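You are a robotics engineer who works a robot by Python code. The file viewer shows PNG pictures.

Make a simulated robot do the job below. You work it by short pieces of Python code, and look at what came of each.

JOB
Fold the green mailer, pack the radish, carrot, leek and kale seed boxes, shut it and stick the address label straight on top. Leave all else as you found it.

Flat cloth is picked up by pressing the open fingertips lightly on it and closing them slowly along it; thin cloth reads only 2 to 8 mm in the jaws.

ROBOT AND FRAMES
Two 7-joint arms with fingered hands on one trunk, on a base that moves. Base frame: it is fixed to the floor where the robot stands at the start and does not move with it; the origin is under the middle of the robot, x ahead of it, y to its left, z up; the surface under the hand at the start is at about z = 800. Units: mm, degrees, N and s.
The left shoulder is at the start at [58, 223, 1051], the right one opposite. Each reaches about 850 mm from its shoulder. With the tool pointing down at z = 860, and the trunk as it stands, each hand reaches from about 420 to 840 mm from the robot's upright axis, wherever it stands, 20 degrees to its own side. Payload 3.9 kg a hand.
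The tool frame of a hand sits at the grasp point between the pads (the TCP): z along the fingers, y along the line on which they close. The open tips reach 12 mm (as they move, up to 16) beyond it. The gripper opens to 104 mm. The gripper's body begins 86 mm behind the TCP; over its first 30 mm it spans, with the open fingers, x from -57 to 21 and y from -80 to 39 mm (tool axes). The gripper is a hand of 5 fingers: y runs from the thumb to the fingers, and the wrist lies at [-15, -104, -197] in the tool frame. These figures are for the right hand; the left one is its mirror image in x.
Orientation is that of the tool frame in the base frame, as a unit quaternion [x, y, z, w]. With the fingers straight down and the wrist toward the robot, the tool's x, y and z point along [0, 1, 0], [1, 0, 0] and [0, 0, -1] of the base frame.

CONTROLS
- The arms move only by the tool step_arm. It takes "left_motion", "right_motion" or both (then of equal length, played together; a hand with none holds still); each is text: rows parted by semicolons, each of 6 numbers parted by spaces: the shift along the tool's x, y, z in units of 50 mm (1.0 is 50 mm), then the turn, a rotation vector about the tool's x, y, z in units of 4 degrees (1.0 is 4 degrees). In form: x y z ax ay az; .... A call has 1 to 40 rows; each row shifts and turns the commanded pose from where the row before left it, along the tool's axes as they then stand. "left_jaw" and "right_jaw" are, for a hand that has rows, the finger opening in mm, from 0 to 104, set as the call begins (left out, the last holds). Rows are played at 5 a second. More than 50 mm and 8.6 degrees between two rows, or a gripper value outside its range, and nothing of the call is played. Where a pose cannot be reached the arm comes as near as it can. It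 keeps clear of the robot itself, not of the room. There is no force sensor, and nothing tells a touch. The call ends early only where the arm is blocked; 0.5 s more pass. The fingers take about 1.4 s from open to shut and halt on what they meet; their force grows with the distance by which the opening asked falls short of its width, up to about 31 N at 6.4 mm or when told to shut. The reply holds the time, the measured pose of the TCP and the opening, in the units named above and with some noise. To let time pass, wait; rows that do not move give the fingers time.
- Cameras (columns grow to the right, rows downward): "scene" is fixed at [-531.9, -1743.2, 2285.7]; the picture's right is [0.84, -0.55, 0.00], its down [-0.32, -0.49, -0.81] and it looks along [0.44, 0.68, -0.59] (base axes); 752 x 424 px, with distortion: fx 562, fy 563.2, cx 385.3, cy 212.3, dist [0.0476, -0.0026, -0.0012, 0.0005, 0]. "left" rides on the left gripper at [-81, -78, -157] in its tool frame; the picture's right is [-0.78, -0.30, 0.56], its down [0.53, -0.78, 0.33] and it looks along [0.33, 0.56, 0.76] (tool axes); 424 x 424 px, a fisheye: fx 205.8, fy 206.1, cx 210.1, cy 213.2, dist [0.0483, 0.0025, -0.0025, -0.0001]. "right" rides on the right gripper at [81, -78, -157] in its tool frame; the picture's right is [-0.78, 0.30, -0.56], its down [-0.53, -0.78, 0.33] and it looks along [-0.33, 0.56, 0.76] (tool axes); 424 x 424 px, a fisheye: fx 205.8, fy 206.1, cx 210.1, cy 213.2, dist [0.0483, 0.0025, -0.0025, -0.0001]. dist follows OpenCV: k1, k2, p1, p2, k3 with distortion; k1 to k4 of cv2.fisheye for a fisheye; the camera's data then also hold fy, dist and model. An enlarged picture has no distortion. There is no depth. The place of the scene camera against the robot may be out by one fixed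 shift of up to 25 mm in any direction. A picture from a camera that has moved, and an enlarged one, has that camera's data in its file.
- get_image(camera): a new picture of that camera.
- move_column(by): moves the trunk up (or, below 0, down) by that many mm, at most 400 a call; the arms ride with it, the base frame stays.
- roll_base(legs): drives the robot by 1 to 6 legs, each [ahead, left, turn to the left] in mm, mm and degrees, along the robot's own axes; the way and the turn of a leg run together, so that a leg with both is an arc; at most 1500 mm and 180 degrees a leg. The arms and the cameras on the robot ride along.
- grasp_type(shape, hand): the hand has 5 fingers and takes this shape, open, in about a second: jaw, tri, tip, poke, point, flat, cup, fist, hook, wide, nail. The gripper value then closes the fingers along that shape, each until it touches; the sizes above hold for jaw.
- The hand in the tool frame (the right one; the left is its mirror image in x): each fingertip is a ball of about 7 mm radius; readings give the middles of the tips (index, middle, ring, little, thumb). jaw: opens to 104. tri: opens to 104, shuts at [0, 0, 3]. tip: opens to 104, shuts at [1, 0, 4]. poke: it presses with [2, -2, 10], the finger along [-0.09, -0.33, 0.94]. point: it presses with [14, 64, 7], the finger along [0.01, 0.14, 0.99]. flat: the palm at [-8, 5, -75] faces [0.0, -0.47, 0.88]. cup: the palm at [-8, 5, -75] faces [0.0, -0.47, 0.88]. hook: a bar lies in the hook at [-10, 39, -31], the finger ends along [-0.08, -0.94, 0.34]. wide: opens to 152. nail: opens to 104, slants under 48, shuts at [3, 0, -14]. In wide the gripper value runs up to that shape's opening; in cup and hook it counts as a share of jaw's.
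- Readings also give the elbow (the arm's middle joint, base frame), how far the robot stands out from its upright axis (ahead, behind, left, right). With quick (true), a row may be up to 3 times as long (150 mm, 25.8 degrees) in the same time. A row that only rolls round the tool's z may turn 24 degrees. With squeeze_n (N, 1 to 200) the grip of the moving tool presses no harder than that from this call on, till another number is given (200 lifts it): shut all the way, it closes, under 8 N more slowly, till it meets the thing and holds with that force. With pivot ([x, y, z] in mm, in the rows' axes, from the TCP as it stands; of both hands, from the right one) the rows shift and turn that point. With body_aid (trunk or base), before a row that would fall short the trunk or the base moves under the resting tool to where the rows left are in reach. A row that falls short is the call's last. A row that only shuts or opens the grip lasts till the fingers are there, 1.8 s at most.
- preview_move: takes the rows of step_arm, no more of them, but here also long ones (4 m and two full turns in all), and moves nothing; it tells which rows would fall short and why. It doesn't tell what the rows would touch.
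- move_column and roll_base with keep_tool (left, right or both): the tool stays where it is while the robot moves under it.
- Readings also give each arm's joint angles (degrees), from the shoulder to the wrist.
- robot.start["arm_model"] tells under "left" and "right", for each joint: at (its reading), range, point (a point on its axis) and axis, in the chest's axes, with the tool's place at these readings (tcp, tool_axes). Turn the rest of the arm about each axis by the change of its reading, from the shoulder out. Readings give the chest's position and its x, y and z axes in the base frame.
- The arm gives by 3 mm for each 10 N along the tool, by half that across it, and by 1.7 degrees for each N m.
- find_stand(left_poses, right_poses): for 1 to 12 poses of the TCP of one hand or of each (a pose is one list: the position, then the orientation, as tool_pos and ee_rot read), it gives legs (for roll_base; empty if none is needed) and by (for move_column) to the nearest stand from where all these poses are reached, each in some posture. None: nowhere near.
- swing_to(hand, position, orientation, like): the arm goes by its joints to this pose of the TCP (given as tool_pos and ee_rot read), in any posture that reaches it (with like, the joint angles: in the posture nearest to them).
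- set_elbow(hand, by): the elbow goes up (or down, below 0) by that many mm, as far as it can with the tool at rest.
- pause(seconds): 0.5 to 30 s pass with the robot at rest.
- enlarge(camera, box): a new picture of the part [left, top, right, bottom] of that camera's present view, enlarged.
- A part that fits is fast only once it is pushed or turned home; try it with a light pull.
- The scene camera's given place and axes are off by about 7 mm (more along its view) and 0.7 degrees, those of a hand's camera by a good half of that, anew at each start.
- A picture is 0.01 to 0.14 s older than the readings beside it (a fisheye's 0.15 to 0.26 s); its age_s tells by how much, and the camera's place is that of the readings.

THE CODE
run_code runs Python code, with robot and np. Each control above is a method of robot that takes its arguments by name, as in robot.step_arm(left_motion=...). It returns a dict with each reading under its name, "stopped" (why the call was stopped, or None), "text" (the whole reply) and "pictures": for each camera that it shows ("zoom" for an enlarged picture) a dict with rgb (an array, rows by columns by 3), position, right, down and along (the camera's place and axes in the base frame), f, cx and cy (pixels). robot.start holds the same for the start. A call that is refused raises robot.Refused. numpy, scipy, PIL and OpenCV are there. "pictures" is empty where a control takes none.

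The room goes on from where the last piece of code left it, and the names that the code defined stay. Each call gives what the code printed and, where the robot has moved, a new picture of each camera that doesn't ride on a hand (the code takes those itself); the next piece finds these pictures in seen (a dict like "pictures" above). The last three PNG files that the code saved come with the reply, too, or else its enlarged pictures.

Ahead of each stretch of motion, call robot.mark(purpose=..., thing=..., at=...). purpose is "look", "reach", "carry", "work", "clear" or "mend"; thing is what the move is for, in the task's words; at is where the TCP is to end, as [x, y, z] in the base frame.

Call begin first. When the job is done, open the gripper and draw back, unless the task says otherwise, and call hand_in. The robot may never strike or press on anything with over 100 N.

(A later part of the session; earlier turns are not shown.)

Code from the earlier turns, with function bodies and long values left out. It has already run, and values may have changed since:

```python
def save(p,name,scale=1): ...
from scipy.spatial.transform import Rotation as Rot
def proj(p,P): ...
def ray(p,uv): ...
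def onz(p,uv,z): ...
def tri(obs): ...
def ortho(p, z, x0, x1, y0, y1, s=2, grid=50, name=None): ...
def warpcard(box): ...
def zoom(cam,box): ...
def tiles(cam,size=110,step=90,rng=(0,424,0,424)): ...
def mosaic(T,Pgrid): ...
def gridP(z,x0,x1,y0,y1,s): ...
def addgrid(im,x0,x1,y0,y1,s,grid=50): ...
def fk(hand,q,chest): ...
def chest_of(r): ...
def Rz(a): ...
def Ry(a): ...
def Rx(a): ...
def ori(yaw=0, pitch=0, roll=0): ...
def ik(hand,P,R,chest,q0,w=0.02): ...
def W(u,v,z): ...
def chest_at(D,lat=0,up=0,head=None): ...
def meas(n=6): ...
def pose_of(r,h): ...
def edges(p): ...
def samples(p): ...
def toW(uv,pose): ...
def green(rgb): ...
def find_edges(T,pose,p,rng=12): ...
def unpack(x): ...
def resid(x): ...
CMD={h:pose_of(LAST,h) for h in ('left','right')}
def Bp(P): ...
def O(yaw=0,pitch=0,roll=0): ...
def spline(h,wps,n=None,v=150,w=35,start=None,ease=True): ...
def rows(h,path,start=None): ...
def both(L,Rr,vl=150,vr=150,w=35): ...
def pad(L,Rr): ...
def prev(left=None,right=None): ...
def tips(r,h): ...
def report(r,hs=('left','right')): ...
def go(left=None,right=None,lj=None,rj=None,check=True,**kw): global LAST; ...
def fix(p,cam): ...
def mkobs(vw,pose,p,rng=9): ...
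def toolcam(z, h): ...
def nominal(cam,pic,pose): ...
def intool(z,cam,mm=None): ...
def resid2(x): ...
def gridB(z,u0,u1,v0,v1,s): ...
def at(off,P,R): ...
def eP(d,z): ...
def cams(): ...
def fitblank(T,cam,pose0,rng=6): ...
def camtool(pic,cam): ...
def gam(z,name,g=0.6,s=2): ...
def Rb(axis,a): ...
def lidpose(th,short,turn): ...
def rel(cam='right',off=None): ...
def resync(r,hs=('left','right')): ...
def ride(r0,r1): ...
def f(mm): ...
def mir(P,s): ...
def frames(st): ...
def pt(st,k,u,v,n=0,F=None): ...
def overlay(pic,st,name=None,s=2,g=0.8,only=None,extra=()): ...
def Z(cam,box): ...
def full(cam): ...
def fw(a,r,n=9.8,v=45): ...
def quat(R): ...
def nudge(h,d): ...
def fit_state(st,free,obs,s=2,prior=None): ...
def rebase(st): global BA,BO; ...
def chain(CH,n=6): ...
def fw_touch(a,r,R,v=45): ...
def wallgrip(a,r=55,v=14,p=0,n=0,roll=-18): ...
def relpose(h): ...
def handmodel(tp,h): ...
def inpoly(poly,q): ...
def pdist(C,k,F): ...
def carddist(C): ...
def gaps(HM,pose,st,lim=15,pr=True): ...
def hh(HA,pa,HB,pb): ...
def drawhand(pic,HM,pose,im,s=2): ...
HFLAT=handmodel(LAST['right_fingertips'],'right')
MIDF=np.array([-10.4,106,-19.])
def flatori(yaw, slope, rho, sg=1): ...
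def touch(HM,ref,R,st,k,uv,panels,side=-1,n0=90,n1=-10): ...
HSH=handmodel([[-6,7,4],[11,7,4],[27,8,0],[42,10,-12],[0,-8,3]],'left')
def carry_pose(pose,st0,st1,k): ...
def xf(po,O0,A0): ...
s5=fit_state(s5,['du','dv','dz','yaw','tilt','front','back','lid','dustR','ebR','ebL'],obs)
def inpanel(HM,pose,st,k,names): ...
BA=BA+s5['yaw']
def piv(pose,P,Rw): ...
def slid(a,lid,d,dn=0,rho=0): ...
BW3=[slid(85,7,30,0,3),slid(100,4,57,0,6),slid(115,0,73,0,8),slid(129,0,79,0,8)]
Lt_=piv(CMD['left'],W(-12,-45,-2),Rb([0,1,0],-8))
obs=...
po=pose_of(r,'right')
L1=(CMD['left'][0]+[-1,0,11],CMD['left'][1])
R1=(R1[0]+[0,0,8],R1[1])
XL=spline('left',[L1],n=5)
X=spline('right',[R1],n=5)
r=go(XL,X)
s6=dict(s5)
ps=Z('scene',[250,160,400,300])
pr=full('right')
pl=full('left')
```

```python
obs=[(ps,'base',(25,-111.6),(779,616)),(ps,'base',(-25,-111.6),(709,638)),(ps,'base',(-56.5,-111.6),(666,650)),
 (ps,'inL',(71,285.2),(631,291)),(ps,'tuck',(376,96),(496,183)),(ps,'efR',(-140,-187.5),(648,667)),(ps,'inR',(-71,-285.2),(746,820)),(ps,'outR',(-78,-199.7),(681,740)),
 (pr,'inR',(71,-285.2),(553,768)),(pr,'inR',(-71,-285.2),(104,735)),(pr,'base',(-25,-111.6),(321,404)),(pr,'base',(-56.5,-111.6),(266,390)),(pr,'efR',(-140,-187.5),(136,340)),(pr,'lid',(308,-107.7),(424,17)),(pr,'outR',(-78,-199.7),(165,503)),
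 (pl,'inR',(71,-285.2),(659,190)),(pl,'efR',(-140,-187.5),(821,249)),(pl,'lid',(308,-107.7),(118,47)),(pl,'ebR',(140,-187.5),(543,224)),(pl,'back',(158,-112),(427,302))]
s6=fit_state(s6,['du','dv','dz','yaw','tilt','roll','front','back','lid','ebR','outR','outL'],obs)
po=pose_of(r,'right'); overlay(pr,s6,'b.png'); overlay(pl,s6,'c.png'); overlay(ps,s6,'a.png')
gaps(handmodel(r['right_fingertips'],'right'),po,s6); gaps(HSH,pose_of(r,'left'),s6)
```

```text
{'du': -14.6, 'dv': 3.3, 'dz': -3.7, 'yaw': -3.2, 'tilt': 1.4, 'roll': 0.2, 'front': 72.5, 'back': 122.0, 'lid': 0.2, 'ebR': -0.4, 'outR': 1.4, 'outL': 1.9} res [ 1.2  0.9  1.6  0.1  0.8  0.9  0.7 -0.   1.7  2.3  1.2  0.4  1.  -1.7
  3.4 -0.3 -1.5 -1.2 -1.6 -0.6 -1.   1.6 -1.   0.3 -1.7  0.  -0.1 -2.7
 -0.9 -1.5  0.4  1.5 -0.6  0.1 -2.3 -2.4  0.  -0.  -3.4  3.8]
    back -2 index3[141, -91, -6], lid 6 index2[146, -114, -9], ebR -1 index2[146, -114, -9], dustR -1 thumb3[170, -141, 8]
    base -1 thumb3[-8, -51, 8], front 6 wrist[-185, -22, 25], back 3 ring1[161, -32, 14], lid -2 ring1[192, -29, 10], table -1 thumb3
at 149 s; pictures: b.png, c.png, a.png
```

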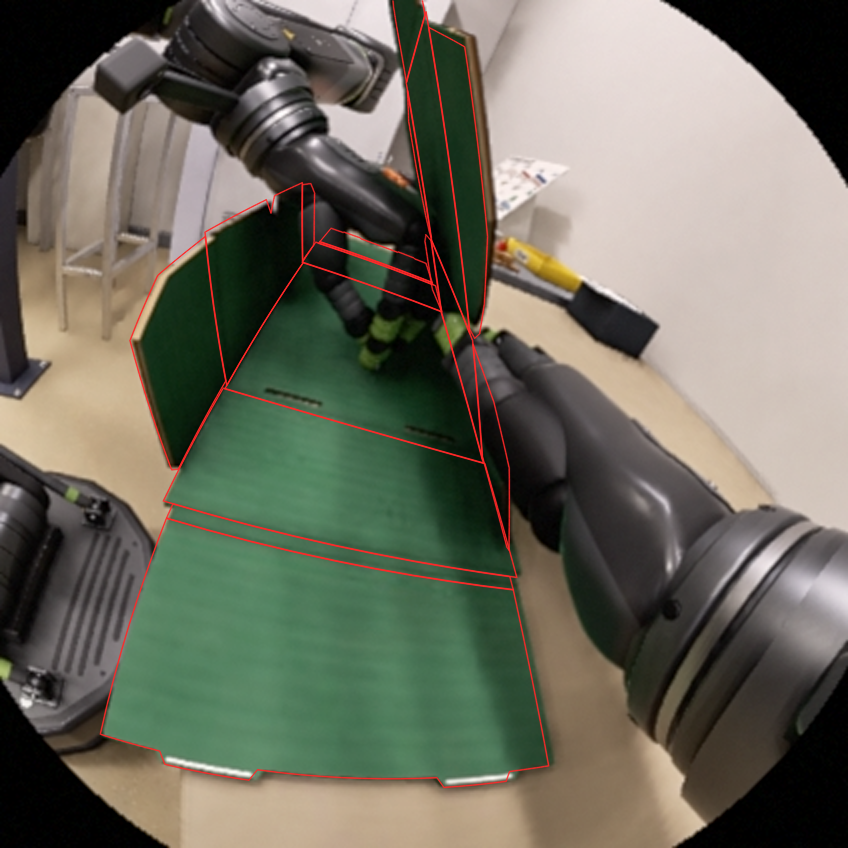

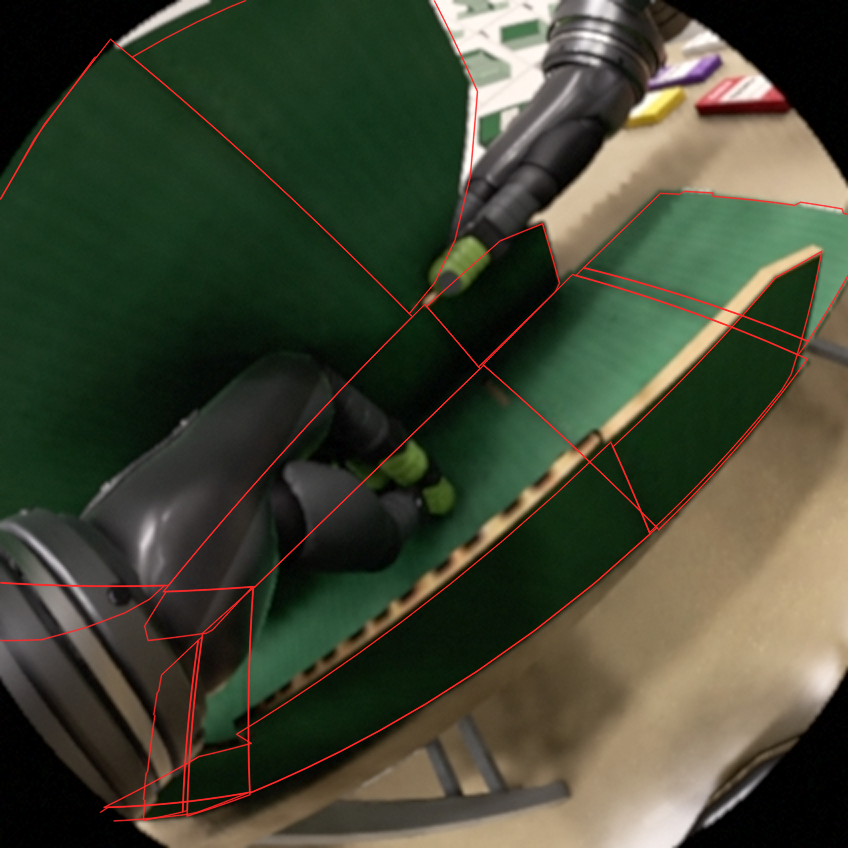

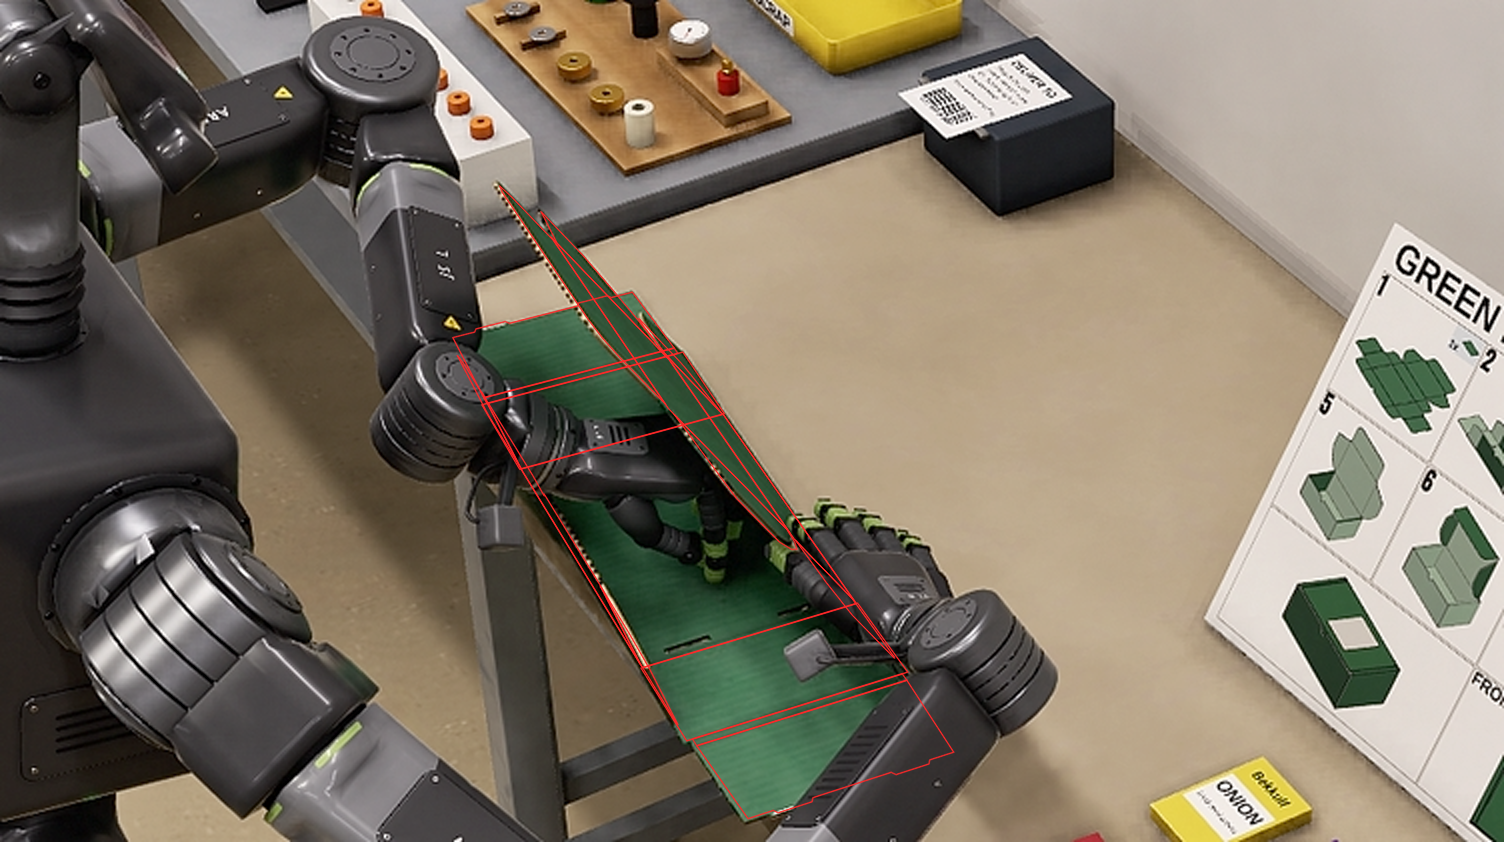

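```python
BO=W(s6['du'],s6['dv'],0); BA=BA+s6['yaw']; s6.update(du=0,dv=0,yaw=0,dz=0,roll=0,tilt=0,outR=0,outL=0,back=123); print(BO,BA)
L1=(CMD['left'][0]+[0,0,-7],CMD['left'][1])
arc=[carry_pose(CMD['right'],s6,dict(s6,back=a),'back') for a in (110,95,80,66)]
arc=[(p_[0]+np.array([0,0,1])*dz_+Rz(BA)@np.array([0,-1,0])*dv_,p_[1]) for p_,dz_,dv_ in zip(arc,(0,2,5,8),(0,3,6,10))]
for a,p_ in zip((110,95,80,68),arc): gaps(HFLAT,p_,dict(s6,back=a))
X=[CMD['right']]*2+spline('right',arc,v=90,w=35); XL=spline('left',[L1],n=2,ease=False)
prev(*pad(XL,X))
```

```text
[242.04819589 -59.81817809 799.4       ] -5.866661289425931
    back -4 index3[136, -91, -4], lid 10 index2[141, -114, -7], ebR -2 index2[141, -114, -7], dustR 2 thumb3[167, -133, 12]
    back -4 index3[138, -94, -5], lid 9 index2[141, -109, -6], ebR -2 index2[143, -117, -7], dustR 2 thumb3[168, -136, 12], table 13 little3
    back -5 index3[141, -97, -4], lid 6 index2[144, -112, -5], ebR -3 index2[146, -120, -6], dustR 3 thumb3[171, -139, 13], table 4 little3
    back -5 index3[143, -101, -4], lid 5 index3[145, -109, -4], ebR -4 index2[146, -116, -5], dustR 2 thumb3[174, -143, 12], table -5 little3
12 rows: every row is in reach
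at 149 s; pictures: scene
```

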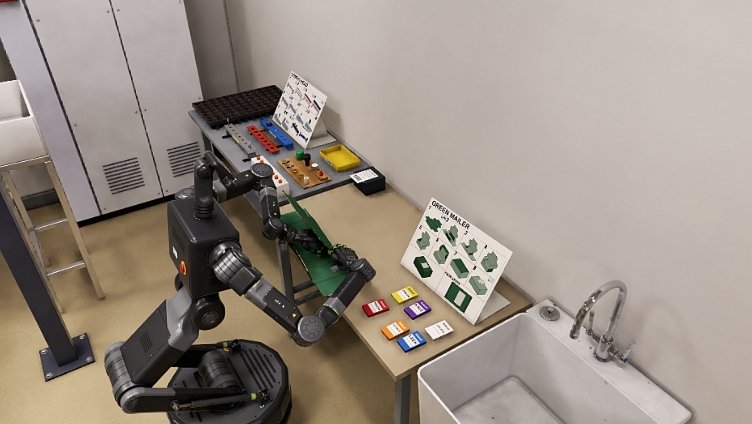

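```python
Lact=pose_of(r,'left'); C0=W(-7,-52,4)
for dp,dy in ((0,0),(10,10),(14,12),(16,15)):
    Rw=Rb([0,1,0],-dp)@Rb([0,0,1],dy); La_=piv(Lact,C0,Rw)
    for a,l in ((130,-15),(136,-25)):
        print(dp,dy,a,end=''); gaps(HSH,La_,dict(s6,back=a,lid=l),lim=8)
    prev(spline('left',[La_]),None)
R1=carry_pose(CMD['right'],s6,dict(s6,back=143),'back'); gaps(HFLAT,R1,dict(s6,back=135)); print(hh(HSH,La_,HFLAT,R1)); prev(None,spline('right',[R1]))
```

```text
0 0 130    base -3 thumb3[-7, -51, 6], front 8 wrist[-185, -22, 28], back -8 ring1[159, -32, 2], lid -11 ring1[190, -30, 2], table -1 thumb3
0 0 136    base -3 thumb3[-7, -51, 6], front 8 wrist[-185, -22, 28], back -10 middle1[147, -50, 0], lid -14 palm[204, -15, 3], table -1 thumb3
1 rows: every row is in reach
10 10 130    base -3 thumb3[-8, -51, 6], front -13 wrist[-177, -36, 3], back 1 middle1[156, -44, 12], lid 2 middle1[153, -44, 11], table -1 thumb3
10 10 136    base -3 thumb3[-8, -51, 6], front -13 wrist[-177, -36, 3], back -7 middle1[157, -44, 3], lid -7 middle1[156, -44, 3], table -1 thumb3
3 rows: every row is in reach
14 12 130    base -4 thumb3[-9, -51, 6], front -16 wrist[-172, -38, -6], back 4 middle1[160, -43, 14], lid 4 middle1[156, -43, 14], table -1 thumb3
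14 12 136    base -4 thumb3[-9, -51, 6], front -16 wrist[-172, -38, -6], back -4 middle1[161, -43, 5], lid -4 middle1[159, -43, 6], table -1 thumb3
4 rows: every row is in reach
16 15 130    base -4 thumb3[-9, -51, 6], front -16 wrist[-169, -43, -11], back 5 middle1[162, -41, 15], lid 5 middle1[158, -41, 16], table -1 thumb3
16 15 136    base -4 thumb3[-9, -51, 6], front -16 wrist[-169, -43, -11], back -2 middle1[163, -41, 6], lid -2 middle1[160, -41, 8], table -1 thumb3
4 rows: every row is in reach
    back -8 index2[141, -114, 2], lid 8 index2[141, -114, 2], ebR -11 index1[147, -139, 0], dustR 10 index1[145, -129, 0]
(29, 'index2', 'index3')
4 rows: every row is in reach
at 149 s; pictures: scene
```

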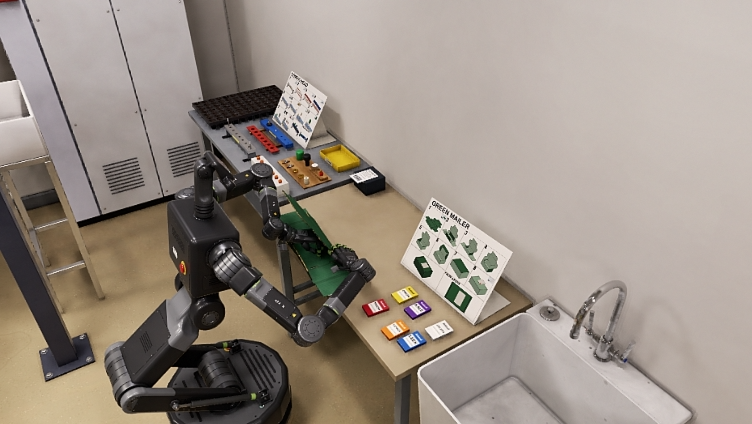

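```python
Rw=Rb([0,1,0],-14)@Rb([0,0,1],10)
L1=(CMD['left'][0]+[0,0,-8],CMD['left'][1]); L2=piv(L1,C0+[0,0,-8],Rw)
R1=carry_pose(CMD['right'],s6,dict(s6,back=141),'back')
Q,t=frames(dict(s6,back=141))['back']; I=R1[0]+R1[1]@np.array([11.7,93.2,-22.4])
for sg in (1,-1):
    R1y=piv(R1,I,Rot.from_rotvec(Q[:,0]*np.radians(10*sg)).as_matrix()); print(sg,inpanel(HFLAT,R1y,dict(s6,back=141),'back',['thumb3','index1','index3','middle3']))
```

```text
1 {'thumb3': ([166, -154, 2], [166, -135, 5]), 'index1': ([152, -167, -27], [144, -128, -15]), 'index3': ([139, -106, -9], [136, -91, -4]), 'middle3': ([123, -95, -22], [120, -80, -18])}
-1 {'thumb3': ([166, -148, 22], [166, -130, 19]), 'index1': ([152, -170, 0], [144, -130, -2]), 'index3': ([139, -107, -4], [136, -91, -5]), 'middle3': ([123, -101, -20], [120, -86, -21])}
at 149 s; pictures: none, as the robot has not moved
```

```python
R1y=piv(R1,I,Rot.from_rotvec(Q[:,0]*np.radians(5)).as_matrix())
XL=spline('left',[L1,L2],n=6); X=[CMD['right']]*2+spline('right',[R1y],n=6)
robot.mark(purpose='work',thing='back wall of the green mailer',at=[float(x) for x in X[-1][0]])
r=go(XL,X)
s7=dict(s6); s7.update(back=132,lid=-10,front=62)
ps=Z('scene',[250,160,400,300]); pr=full('right'); pl=full('left')
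overlay(ps,s7,'a.png'); overlay(pr,s7,'b.png'); overlay(pl,s7,'c.png')
```

```text
8 rows: every row is in reach
t 151.3 stopped: None
left B [ -9.7 -52.   13.3] err [-6.  -0.5  7. ] [ 0.2  2.2 -0.7] w 0.0 idx [ -7.7 -58.9   9.7] thumb [ -5.4 -50.9  16.5] q [  91    9 -109  124    7 -104  105] elb [164. 200. 997.]
    tips [[-6.9, 0.4, 4.0], [11.0, 1.2, 3.1], [27.5, 4.2, -0.7], [42.0, 4.9, -11.8], [1.6, 5.2, -0.5]]
right B [  41.9 -168.5   -8.2] err [1.9 3.9 4.2] [ 1.1 -0.1 -1.4] w 96.1 idx [ 41.  -88.   51.1] thumb [   4.4 -129.8   56.8] q [ 42  49 -29  99 104 -67 -56] elb [ -22. -523.  872.]
    tips [[7.4, 96.5, -24.9], [-10.3, 106.2, -20.0], [-32.9, 97.3, -23.6], [-54.8, 74.8, -35.4], [40.1, 57.2, -47.4]]
at 151 s; pictures: scene, a.png, b.png, c.png
```

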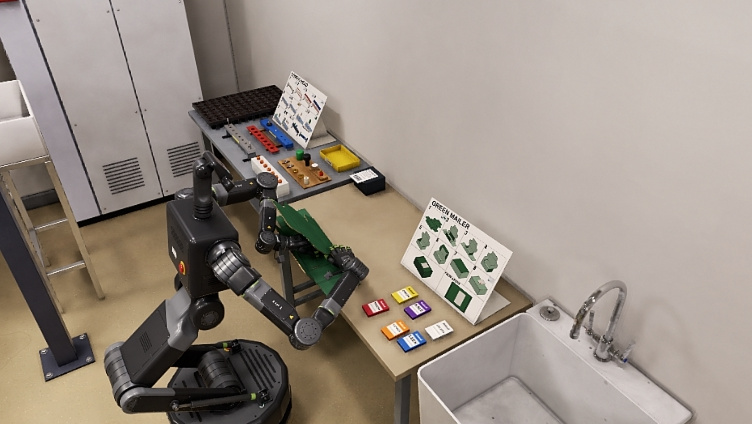

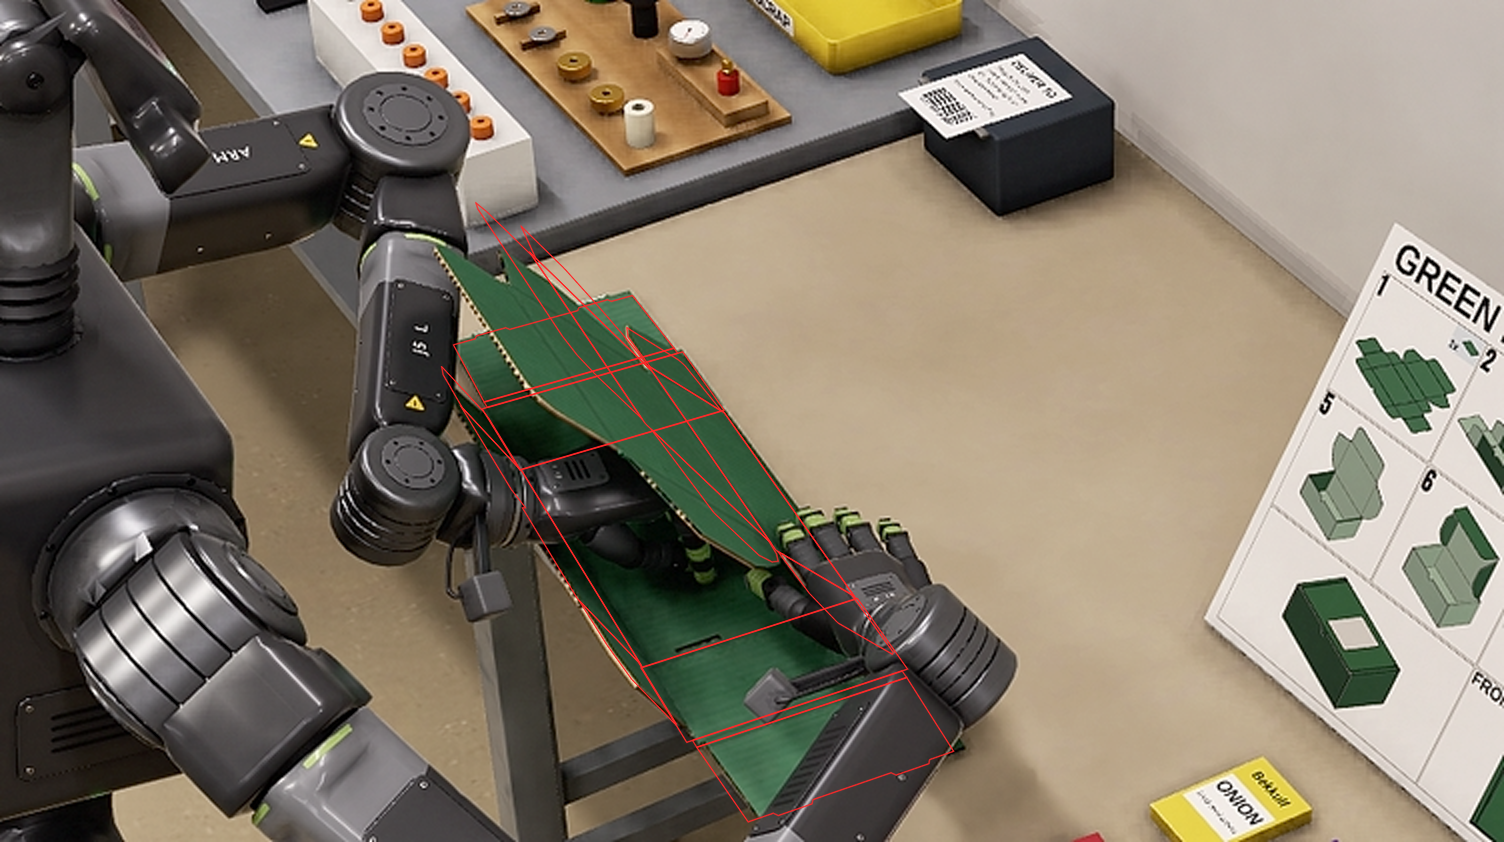

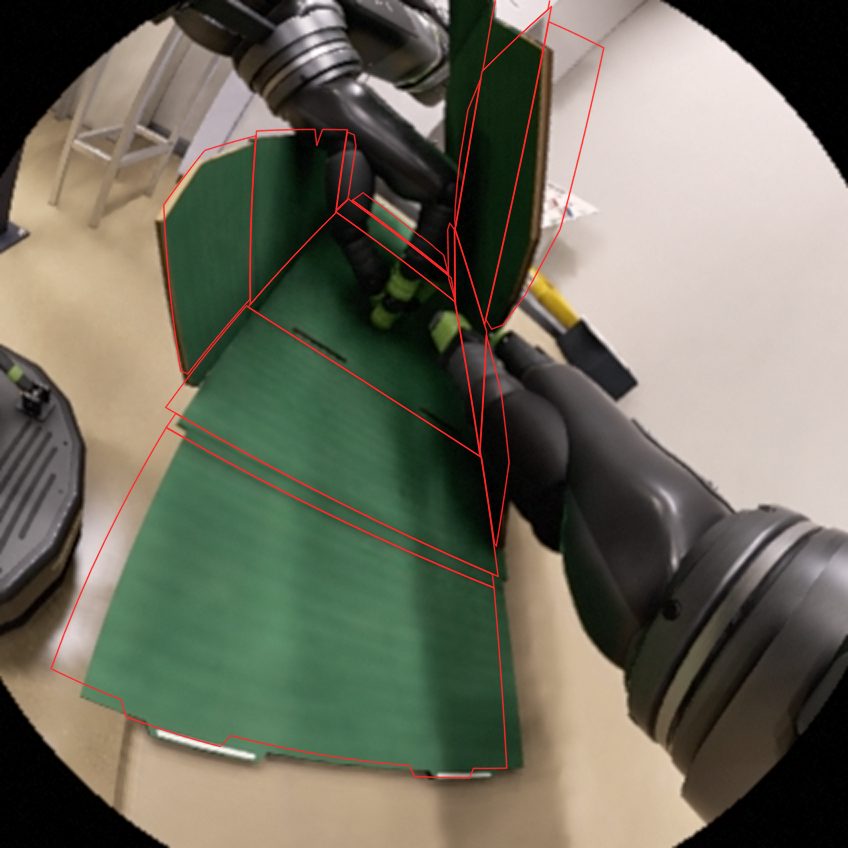

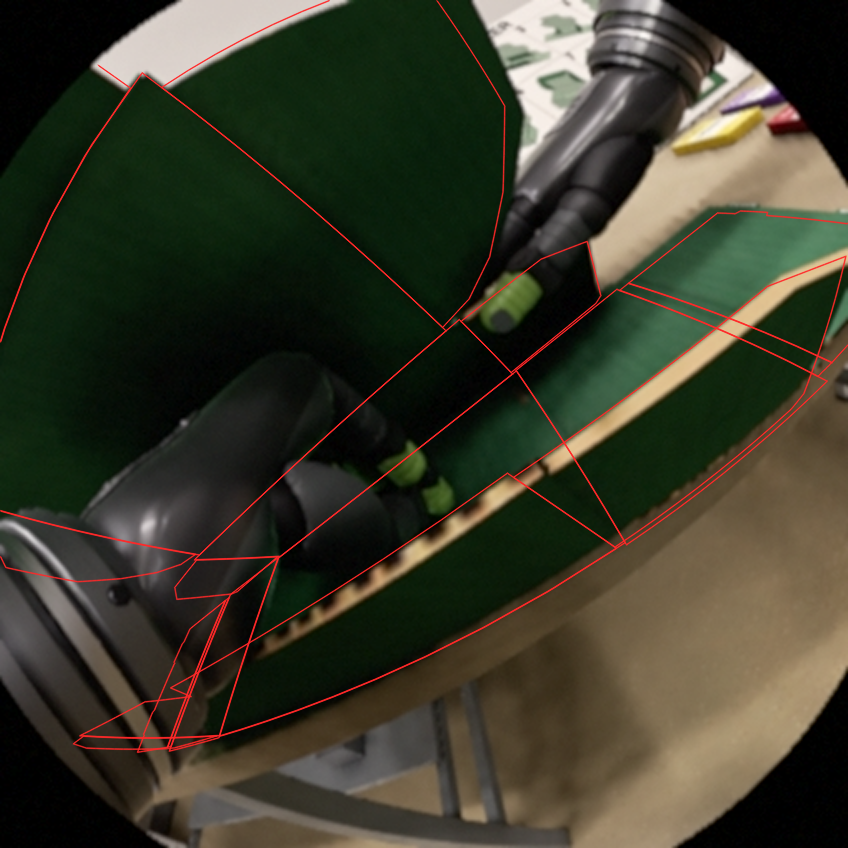

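```python
obs=[(ps,'base',(-25,-111.6),(719,636)),(ps,'base',(-56.5,-111.6),(676,648)),
 (ps,'inL',(71,285.2),(630,291)),(ps,'tuck',(376,96),(435,249)),(ps,'efR',(-140,-187.5),(636,685)),(ps,'inR',(-71,-285.2),(757,816)),
 (pr,'inR',(71,-285.2),(522,767)),(pr,'inR',(-71,-285.2),(81,695)),(pr,'base',(-25,-111.6),(346,360)),(pr,'base',(-56.5,-111.6),(294,329)),(pr,'efR',(-140,-187.5),(160,221)),(pr,'outR',(-78,-199.7),(177,423)),
 (pl,'inR',(71,-285.2),(709,207)),(pl,'lid',(308,-107.7),(143,74)),(pl,'ebR',(140,-187.5),(589,240)),(pl,'back',(158,-112),(460,323)),(pl,'front',(-158,-115.6),(544,467))]
s7=fit_state(s7,['du','dv','yaw','front','back','lid','ebR'],obs)
overlay(pr,s7,'b.png'); overlay(ps,s7,'a.png')
gaps(handmodel(r['right_fingertips'],'right'),pose_of(r,'right'),s7); gaps(HSH,pose_of(r,'left'),s7)
```

```text
{'du': 3.2, 'dv': -1.7, 'yaw': 0.9, 'front': 57.1, 'back': 133.8, 'lid': -1.6, 'ebR': -0.5} res [ 0.2 -0.1 -0.4  1.7  0.5  3.2  0.3  0.1  0.3 -0.8  2.3  2.3 -0.3  0.7
 -0.9 -0.2 -0.3  1.  -0.   0.1 -0.1 -1.   0.3 -0.8  0.6  2.9  1.1  1.6
 -0.9  1.1 -1.1  0.7 -0.3  0.8]
    back -4 index3[141, -87, -5], lid 4 index2[146, -109, -7], ebR -3 index2[148, -117, -7], dustR 5 thumb2[168, -147, 14]
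    base -5 thumb3[-19, -49, 5], front -8 wrist[-175, -31, 16], back 6 middle1[164, -43, 16], lid -2 middle1[209, -44, 10], table -2 thumb3
at 151 s; pictures: b.png, a.png
```

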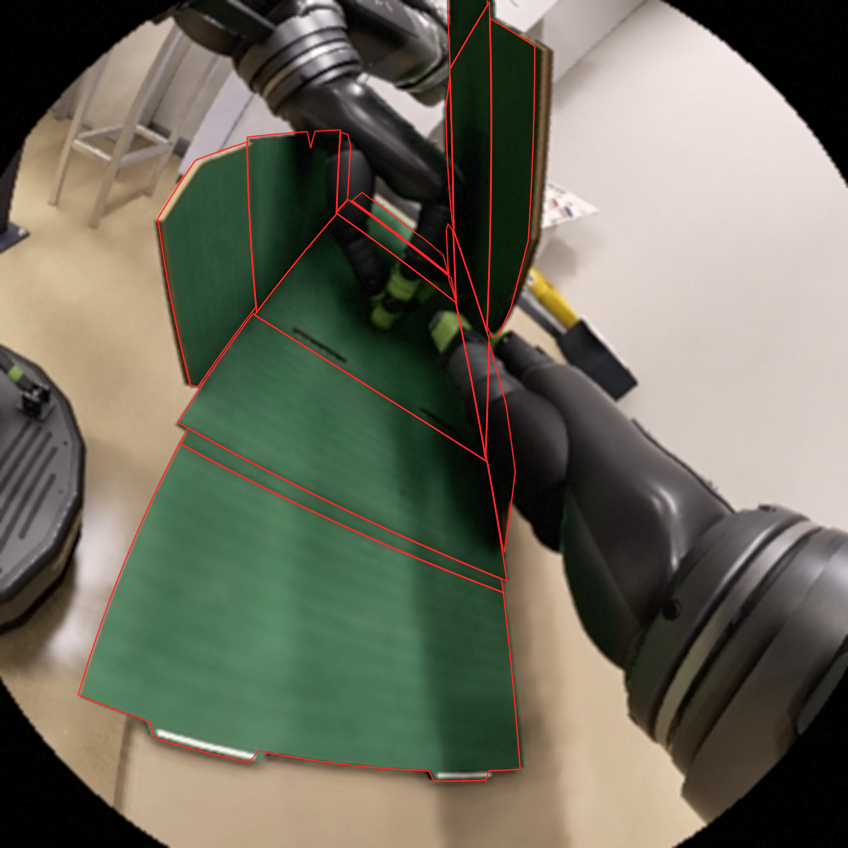

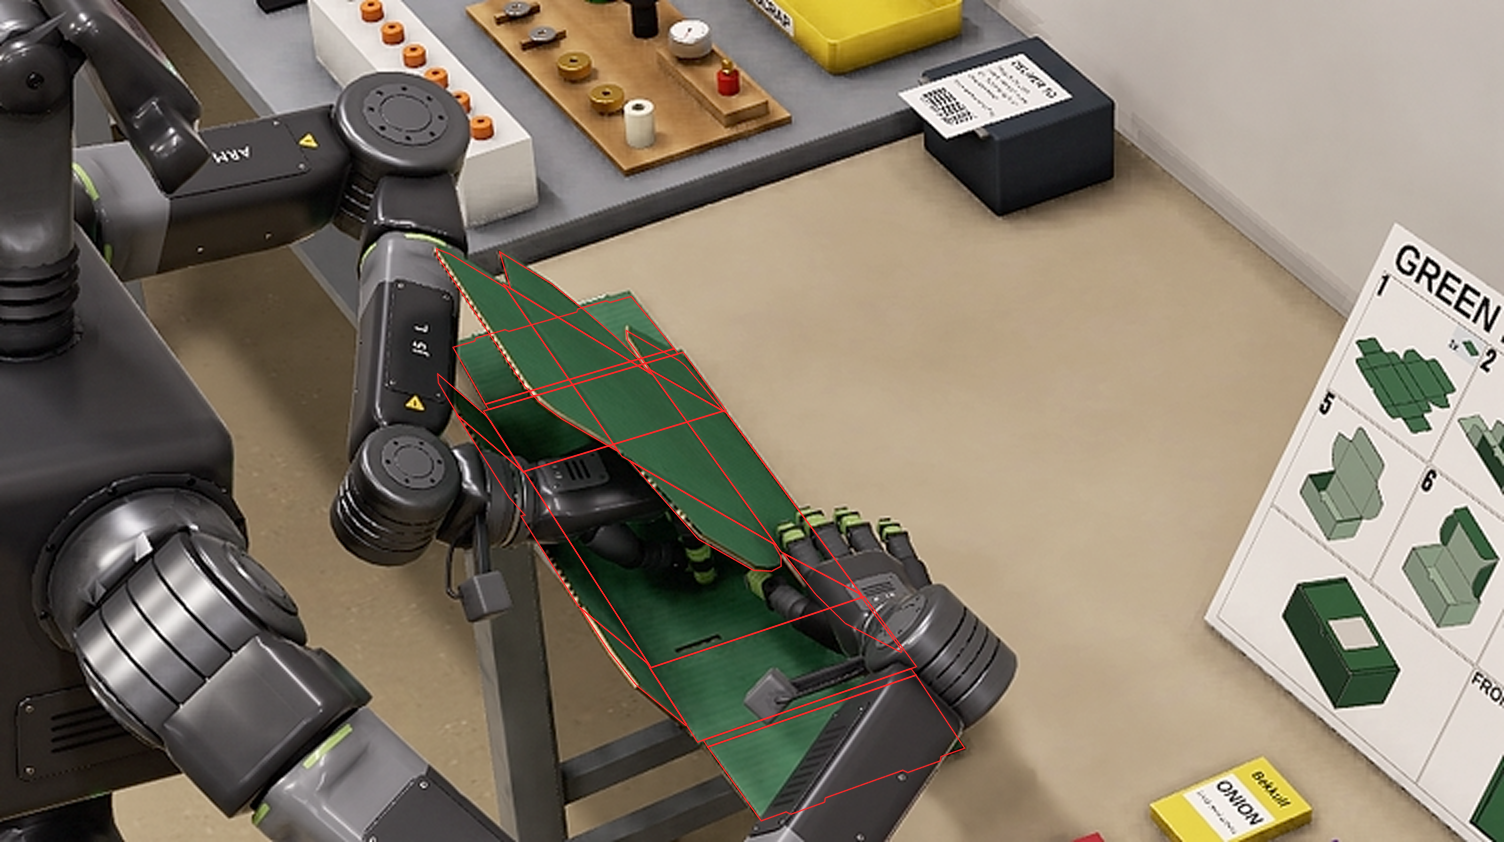

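```python
BO=W(s7['du'],s7['dv'],0); BA=BA+s7['yaw']; s7.update(du=0,dv=0,yaw=0); print(BO,BA)
IDXF=np.array([11.7,93.2,-22.4])
Rn=CMD['right'][1]; print((Rz(-BA)@Rn).round(2), 'finger dir', (Rz(-BA)@Rn@np.array([0,0.88,0.47])).round(2))
def bwpose(a,hroll,rr,v,n):
    st=dict(s7,back=a,lid=0,front=72); return st,at(IDXF,pt(st,'back',77+rr,v,n),Rb([0,1,0],141-hroll)@Rn)
wp=[bwpose(118,126,63,-89,-7),bwpose(100,112,66,-92,-8),bwpose(82,100,69,-100,-9),bwpose(76,97,70,-135,-11),bwpose(76,97,66,-172,-11)]
for st_,p_ in wp:
    print(Bp(p_[0]+p_[1]@IDXF).round(),end=''); gaps(HFLAT,p_,dict(st_,back=max(st_['back'],78),ebR=20 if st_['back']<95 else 0))
X=spline('right',[p_ for _,p_ in wp],v=110,w=35)
L3=piv(CMD['left'],W(-10,-52,-3),Rb([0,1,0],16)); L3=(L3[0]+[-3,0,2],L3[1]); print(Bp(L3[0]))
XL=[CMD['left']]*4+spline('left',[L3],n=6); prev(*pad(XL,X))
```

```text
[245.00444242 -61.87502972 799.4       ] -4.975042937369375
[[-1.    0.07  0.04]
 [ 0.08  0.93  0.36]
 [-0.01  0.36 -0.93]] finger dir [ 0.08  0.99 -0.12]
[ 54. -89.  61.]    back -0 index3[140, -87, -8], lid 8 index2[145, -110, -12], ebR 3 index2[147, -117, -13], dustR -1 thumb3[168, -139, 8]
[ 73. -92.  68.]    back 1 index3[143, -90, -9], lid 7 index2[147, -105, -11], ebR 3 index2[149, -113, -13], dustR -1 thumb3[170, -142, 9]
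[  96. -100.   69.]    back 2 index3[146, -98, -10], lid 6 index3[148, -106, -11], ebR 3 index2[150, -109, -10], dustR 2 thumb3[171, -141, 12]
[ 105. -135.   67.]    back 14 index3[147, -133, -15], ebR 11 index3[147, -127, -20]
[ 104. -172.   63.]    
[ -8.09891821 -49.97866201   7.32324096]
12 rows: every row is in reach
at 151 s; pictures: scene
```

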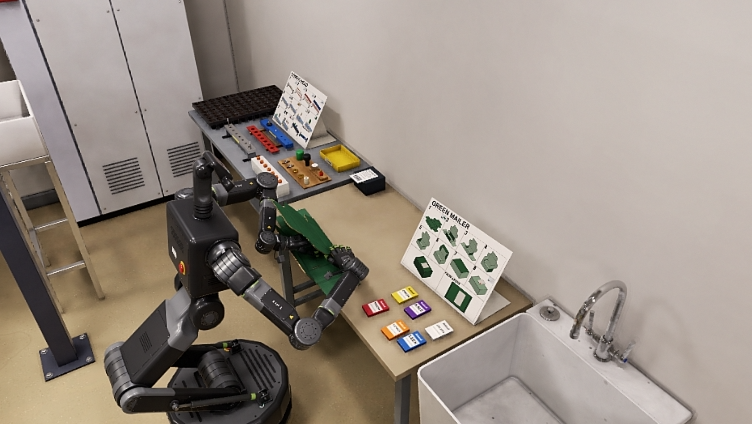

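```python
robot.mark(purpose='reach',thing='right back ear of the green mailer',at=[float(x) for x in X[-1][0]])
r=go(XL,X)
s8=dict(s7); s8.update(back=79,lid=0,front=72,ebR=20)
ps=Z('scene',[255,160,405,300]); pr=full('right'); pl=full('left')
overlay(ps,s8,'a.png'); overlay(pr,s8,'b.png'); overlay(pl,s8,'c.png')
```

```text
12 rows: every row is in reach
t 154.3 stopped: None
left B [ -7.  -51.3  13.2] err [ 1.1 -1.3  5.9] [-0.1 -0.3  0.5] w 0.0 idx [ -5.9 -58.2   9.3] thumb [ -1.6 -51.2  16.9] q [  92   12 -100  121   24  -97  100] elb [ 162.  215. 1003.]
    tips [[-6.9, 0.4, 4.0], [12.2, 0.3, 2.1], [27.5, 4.2, -0.7], [43.1, 6.6, -11.8], [0.6, 6.2, -1.9]]
right B [  69.7 -247.7   21. ] err [-0.7  4.   0.9] [ 0.4 -0.1 -0.4] w 96.1 idx [ 105.9 -167.4   67.4] thumb [  85.9 -209.9   94.2] q [  66   38  -37   50  115 -107  -44] elb [  75. -468.  916.]
    tips [[11.8, 95.6, -25.3], [-10.3, 106.2, -20.0], [-32.9, 97.3, -23.6], [-54.8, 74.8, -35.4], [41.2, 55.8, -47.3]]
at 155 s; pictures: scene, a.png, b.png, c.png
```

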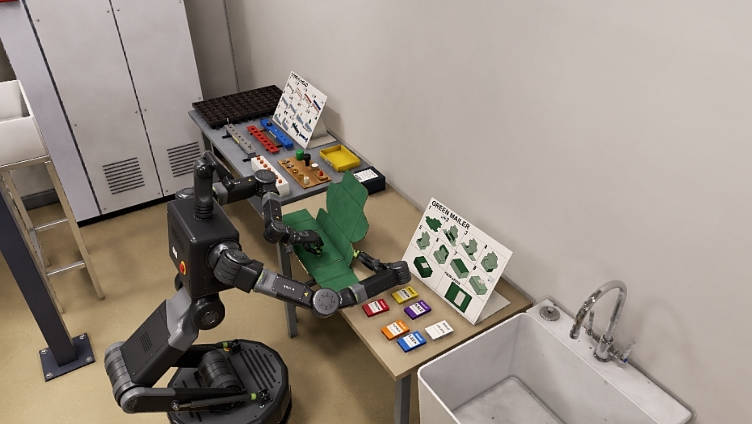

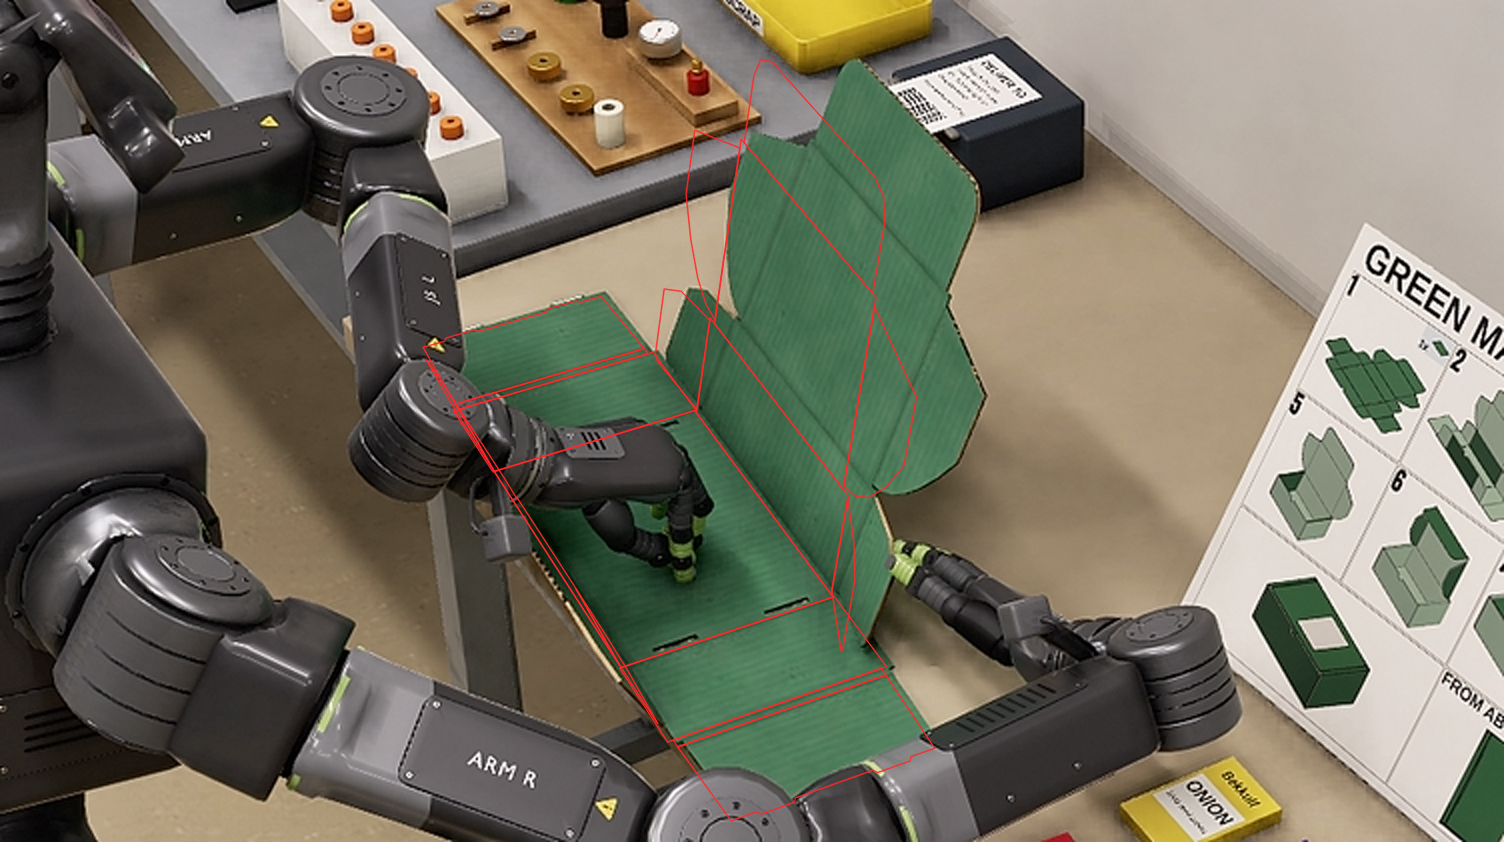

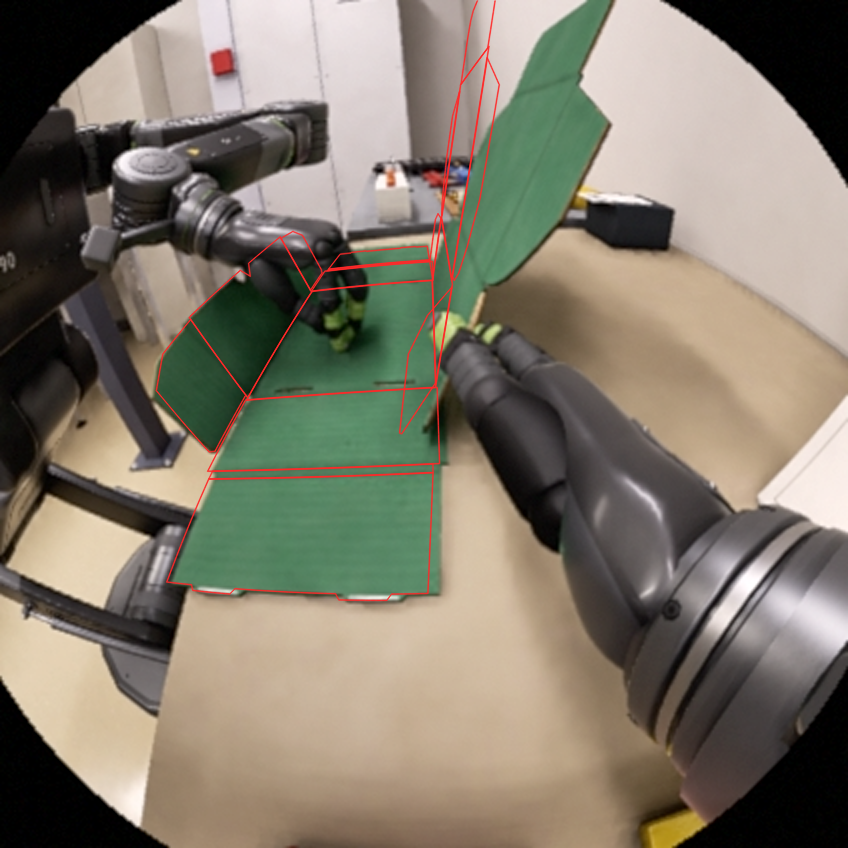

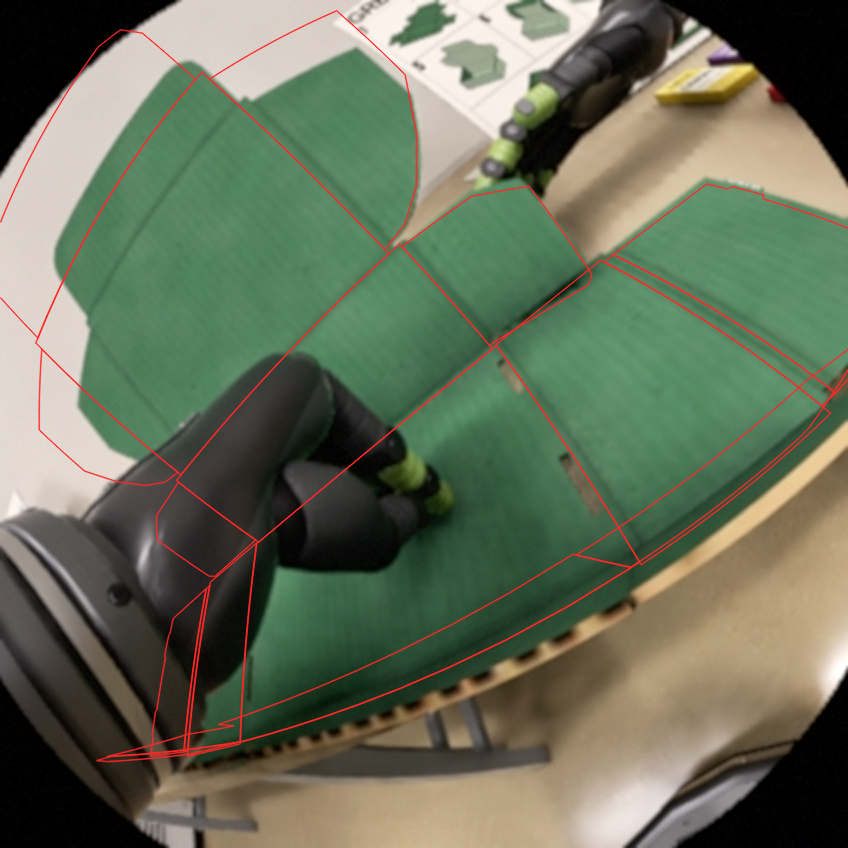

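```python
obs=[(ps,'base',(-25,-111.6),(697,636)),(ps,'base',(-56.5,-111.6),(654,650)),(ps,'base',(25,-111.6),(765,613)),(ps,'base',(56.5,-111.6),(807,599)),
 (ps,'inL',(71,285.2),(607,291)),(ps,'lid',(308,107.7),(808,143)),(ps,'lid',(308,-107.7),(951,296)),(ps,'lid',(158,-107.7),(873,486)),(ps,'dustR',(276.5,-179.2),(986,395)),(ps,'ebR',(84,-187.5),(864,647)),(ps,'ebL',(140,187.5),(689,289)),(ps,'efR',(-140,-187.5),(615,678)),
 (pr,'inR',(71,-285.2),(440,594)),(pr,'efR',(-140,-187.5),(153,399)),(pr,'dustR',(276.5,-179.2),(610,124)),(pr,'lid',(308,-107.7),(581,78)),(pr,'ebR',(84,-187.5),(425,431)),
 (pl,'inR',(71,-285.2),(706,179)),(pl,'lid',(308,-107.7),(245,98)),(pl,'ebR',(140,-187.5),(520,179)),(pl,'front',(-158,-115.6),(633,607))]
s8=fit_state(s8,['du','dv','yaw','front','back','lid','ebR','dustR'],obs)
gaps(handmodel(r['right_fingertips'],'right'),pose_of(r,'right'),s8)
r=robot.pause(seconds=3); report(r)
ps=Z('scene',[255,160,405,300]); pr=full('right'); pl=full('left')
overlay(ps,s8,'a.png'); overlay(pr,s8,'b.png'); overlay(pl,s8,'c.png')
```

```text
{'du': 4.1, 'dv': -2.0, 'yaw': 0.0, 'front': 60.7, 'back': 65.4, 'lid': 1.0, 'ebR': 12.7, 'dustR': -1.9} res [-0.5 -0.2 -1.1  0.2 -0.1 -0.   0.3 -0.1 -0.4  3.2  3.2 -2.4 -0.1 -0.
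  0.4  1.1  0.6 -0.2  0.9 -1.7 -1.  -1.1  2.3  1.1 -1.7  0.8 -2.4 -0.1
  0.  -0.9 -0.4 -2.1 -1.3  1.8 -2.   0.6 -0.8 -0.9 -1.9  0.4 -1.2  0.8]
    ebR -2 index3[147, -165, -6]
t 157.7 stopped: None
left B [ -5.3 -49.1  13.5] err [2.8 0.9 6.2] [-0.4 -0.5  0.8] w 0.0 idx [ -6.9 -55.5  11. ] thumb [  2.4 -49.   19.5] q [  92   12 -100  121   24  -97  100] elb [ 160.  214. 1004.]
    tips [[-6.6, -1.9, 1.8], [10.2, 1.5, 2.0], [27.5, 4.2, -0.7], [43.1, 6.6, -11.8], [0.7, 9.1, -3.3]]
right B [  70.  -248.    20.3] err [-0.5  3.8  0.2] [ 0.4 -0.1 -0.4] w 96.1 idx [ 106.2 -167.6   66.7] thumb [  86.2 -210.2   93.5] q [  66   38  -37   50  115 -107  -44] elb [  75. -468.  916.]
    tips [[11.8, 95.6, -25.3], [-10.3, 106.2, -20.0], [-32.9, 97.3, -23.6], [-54.8, 74.8, -35.4], [41.2, 55.8, -47.3]]
at 158 s; pictures: scene, a.png, b.png, c.png
```

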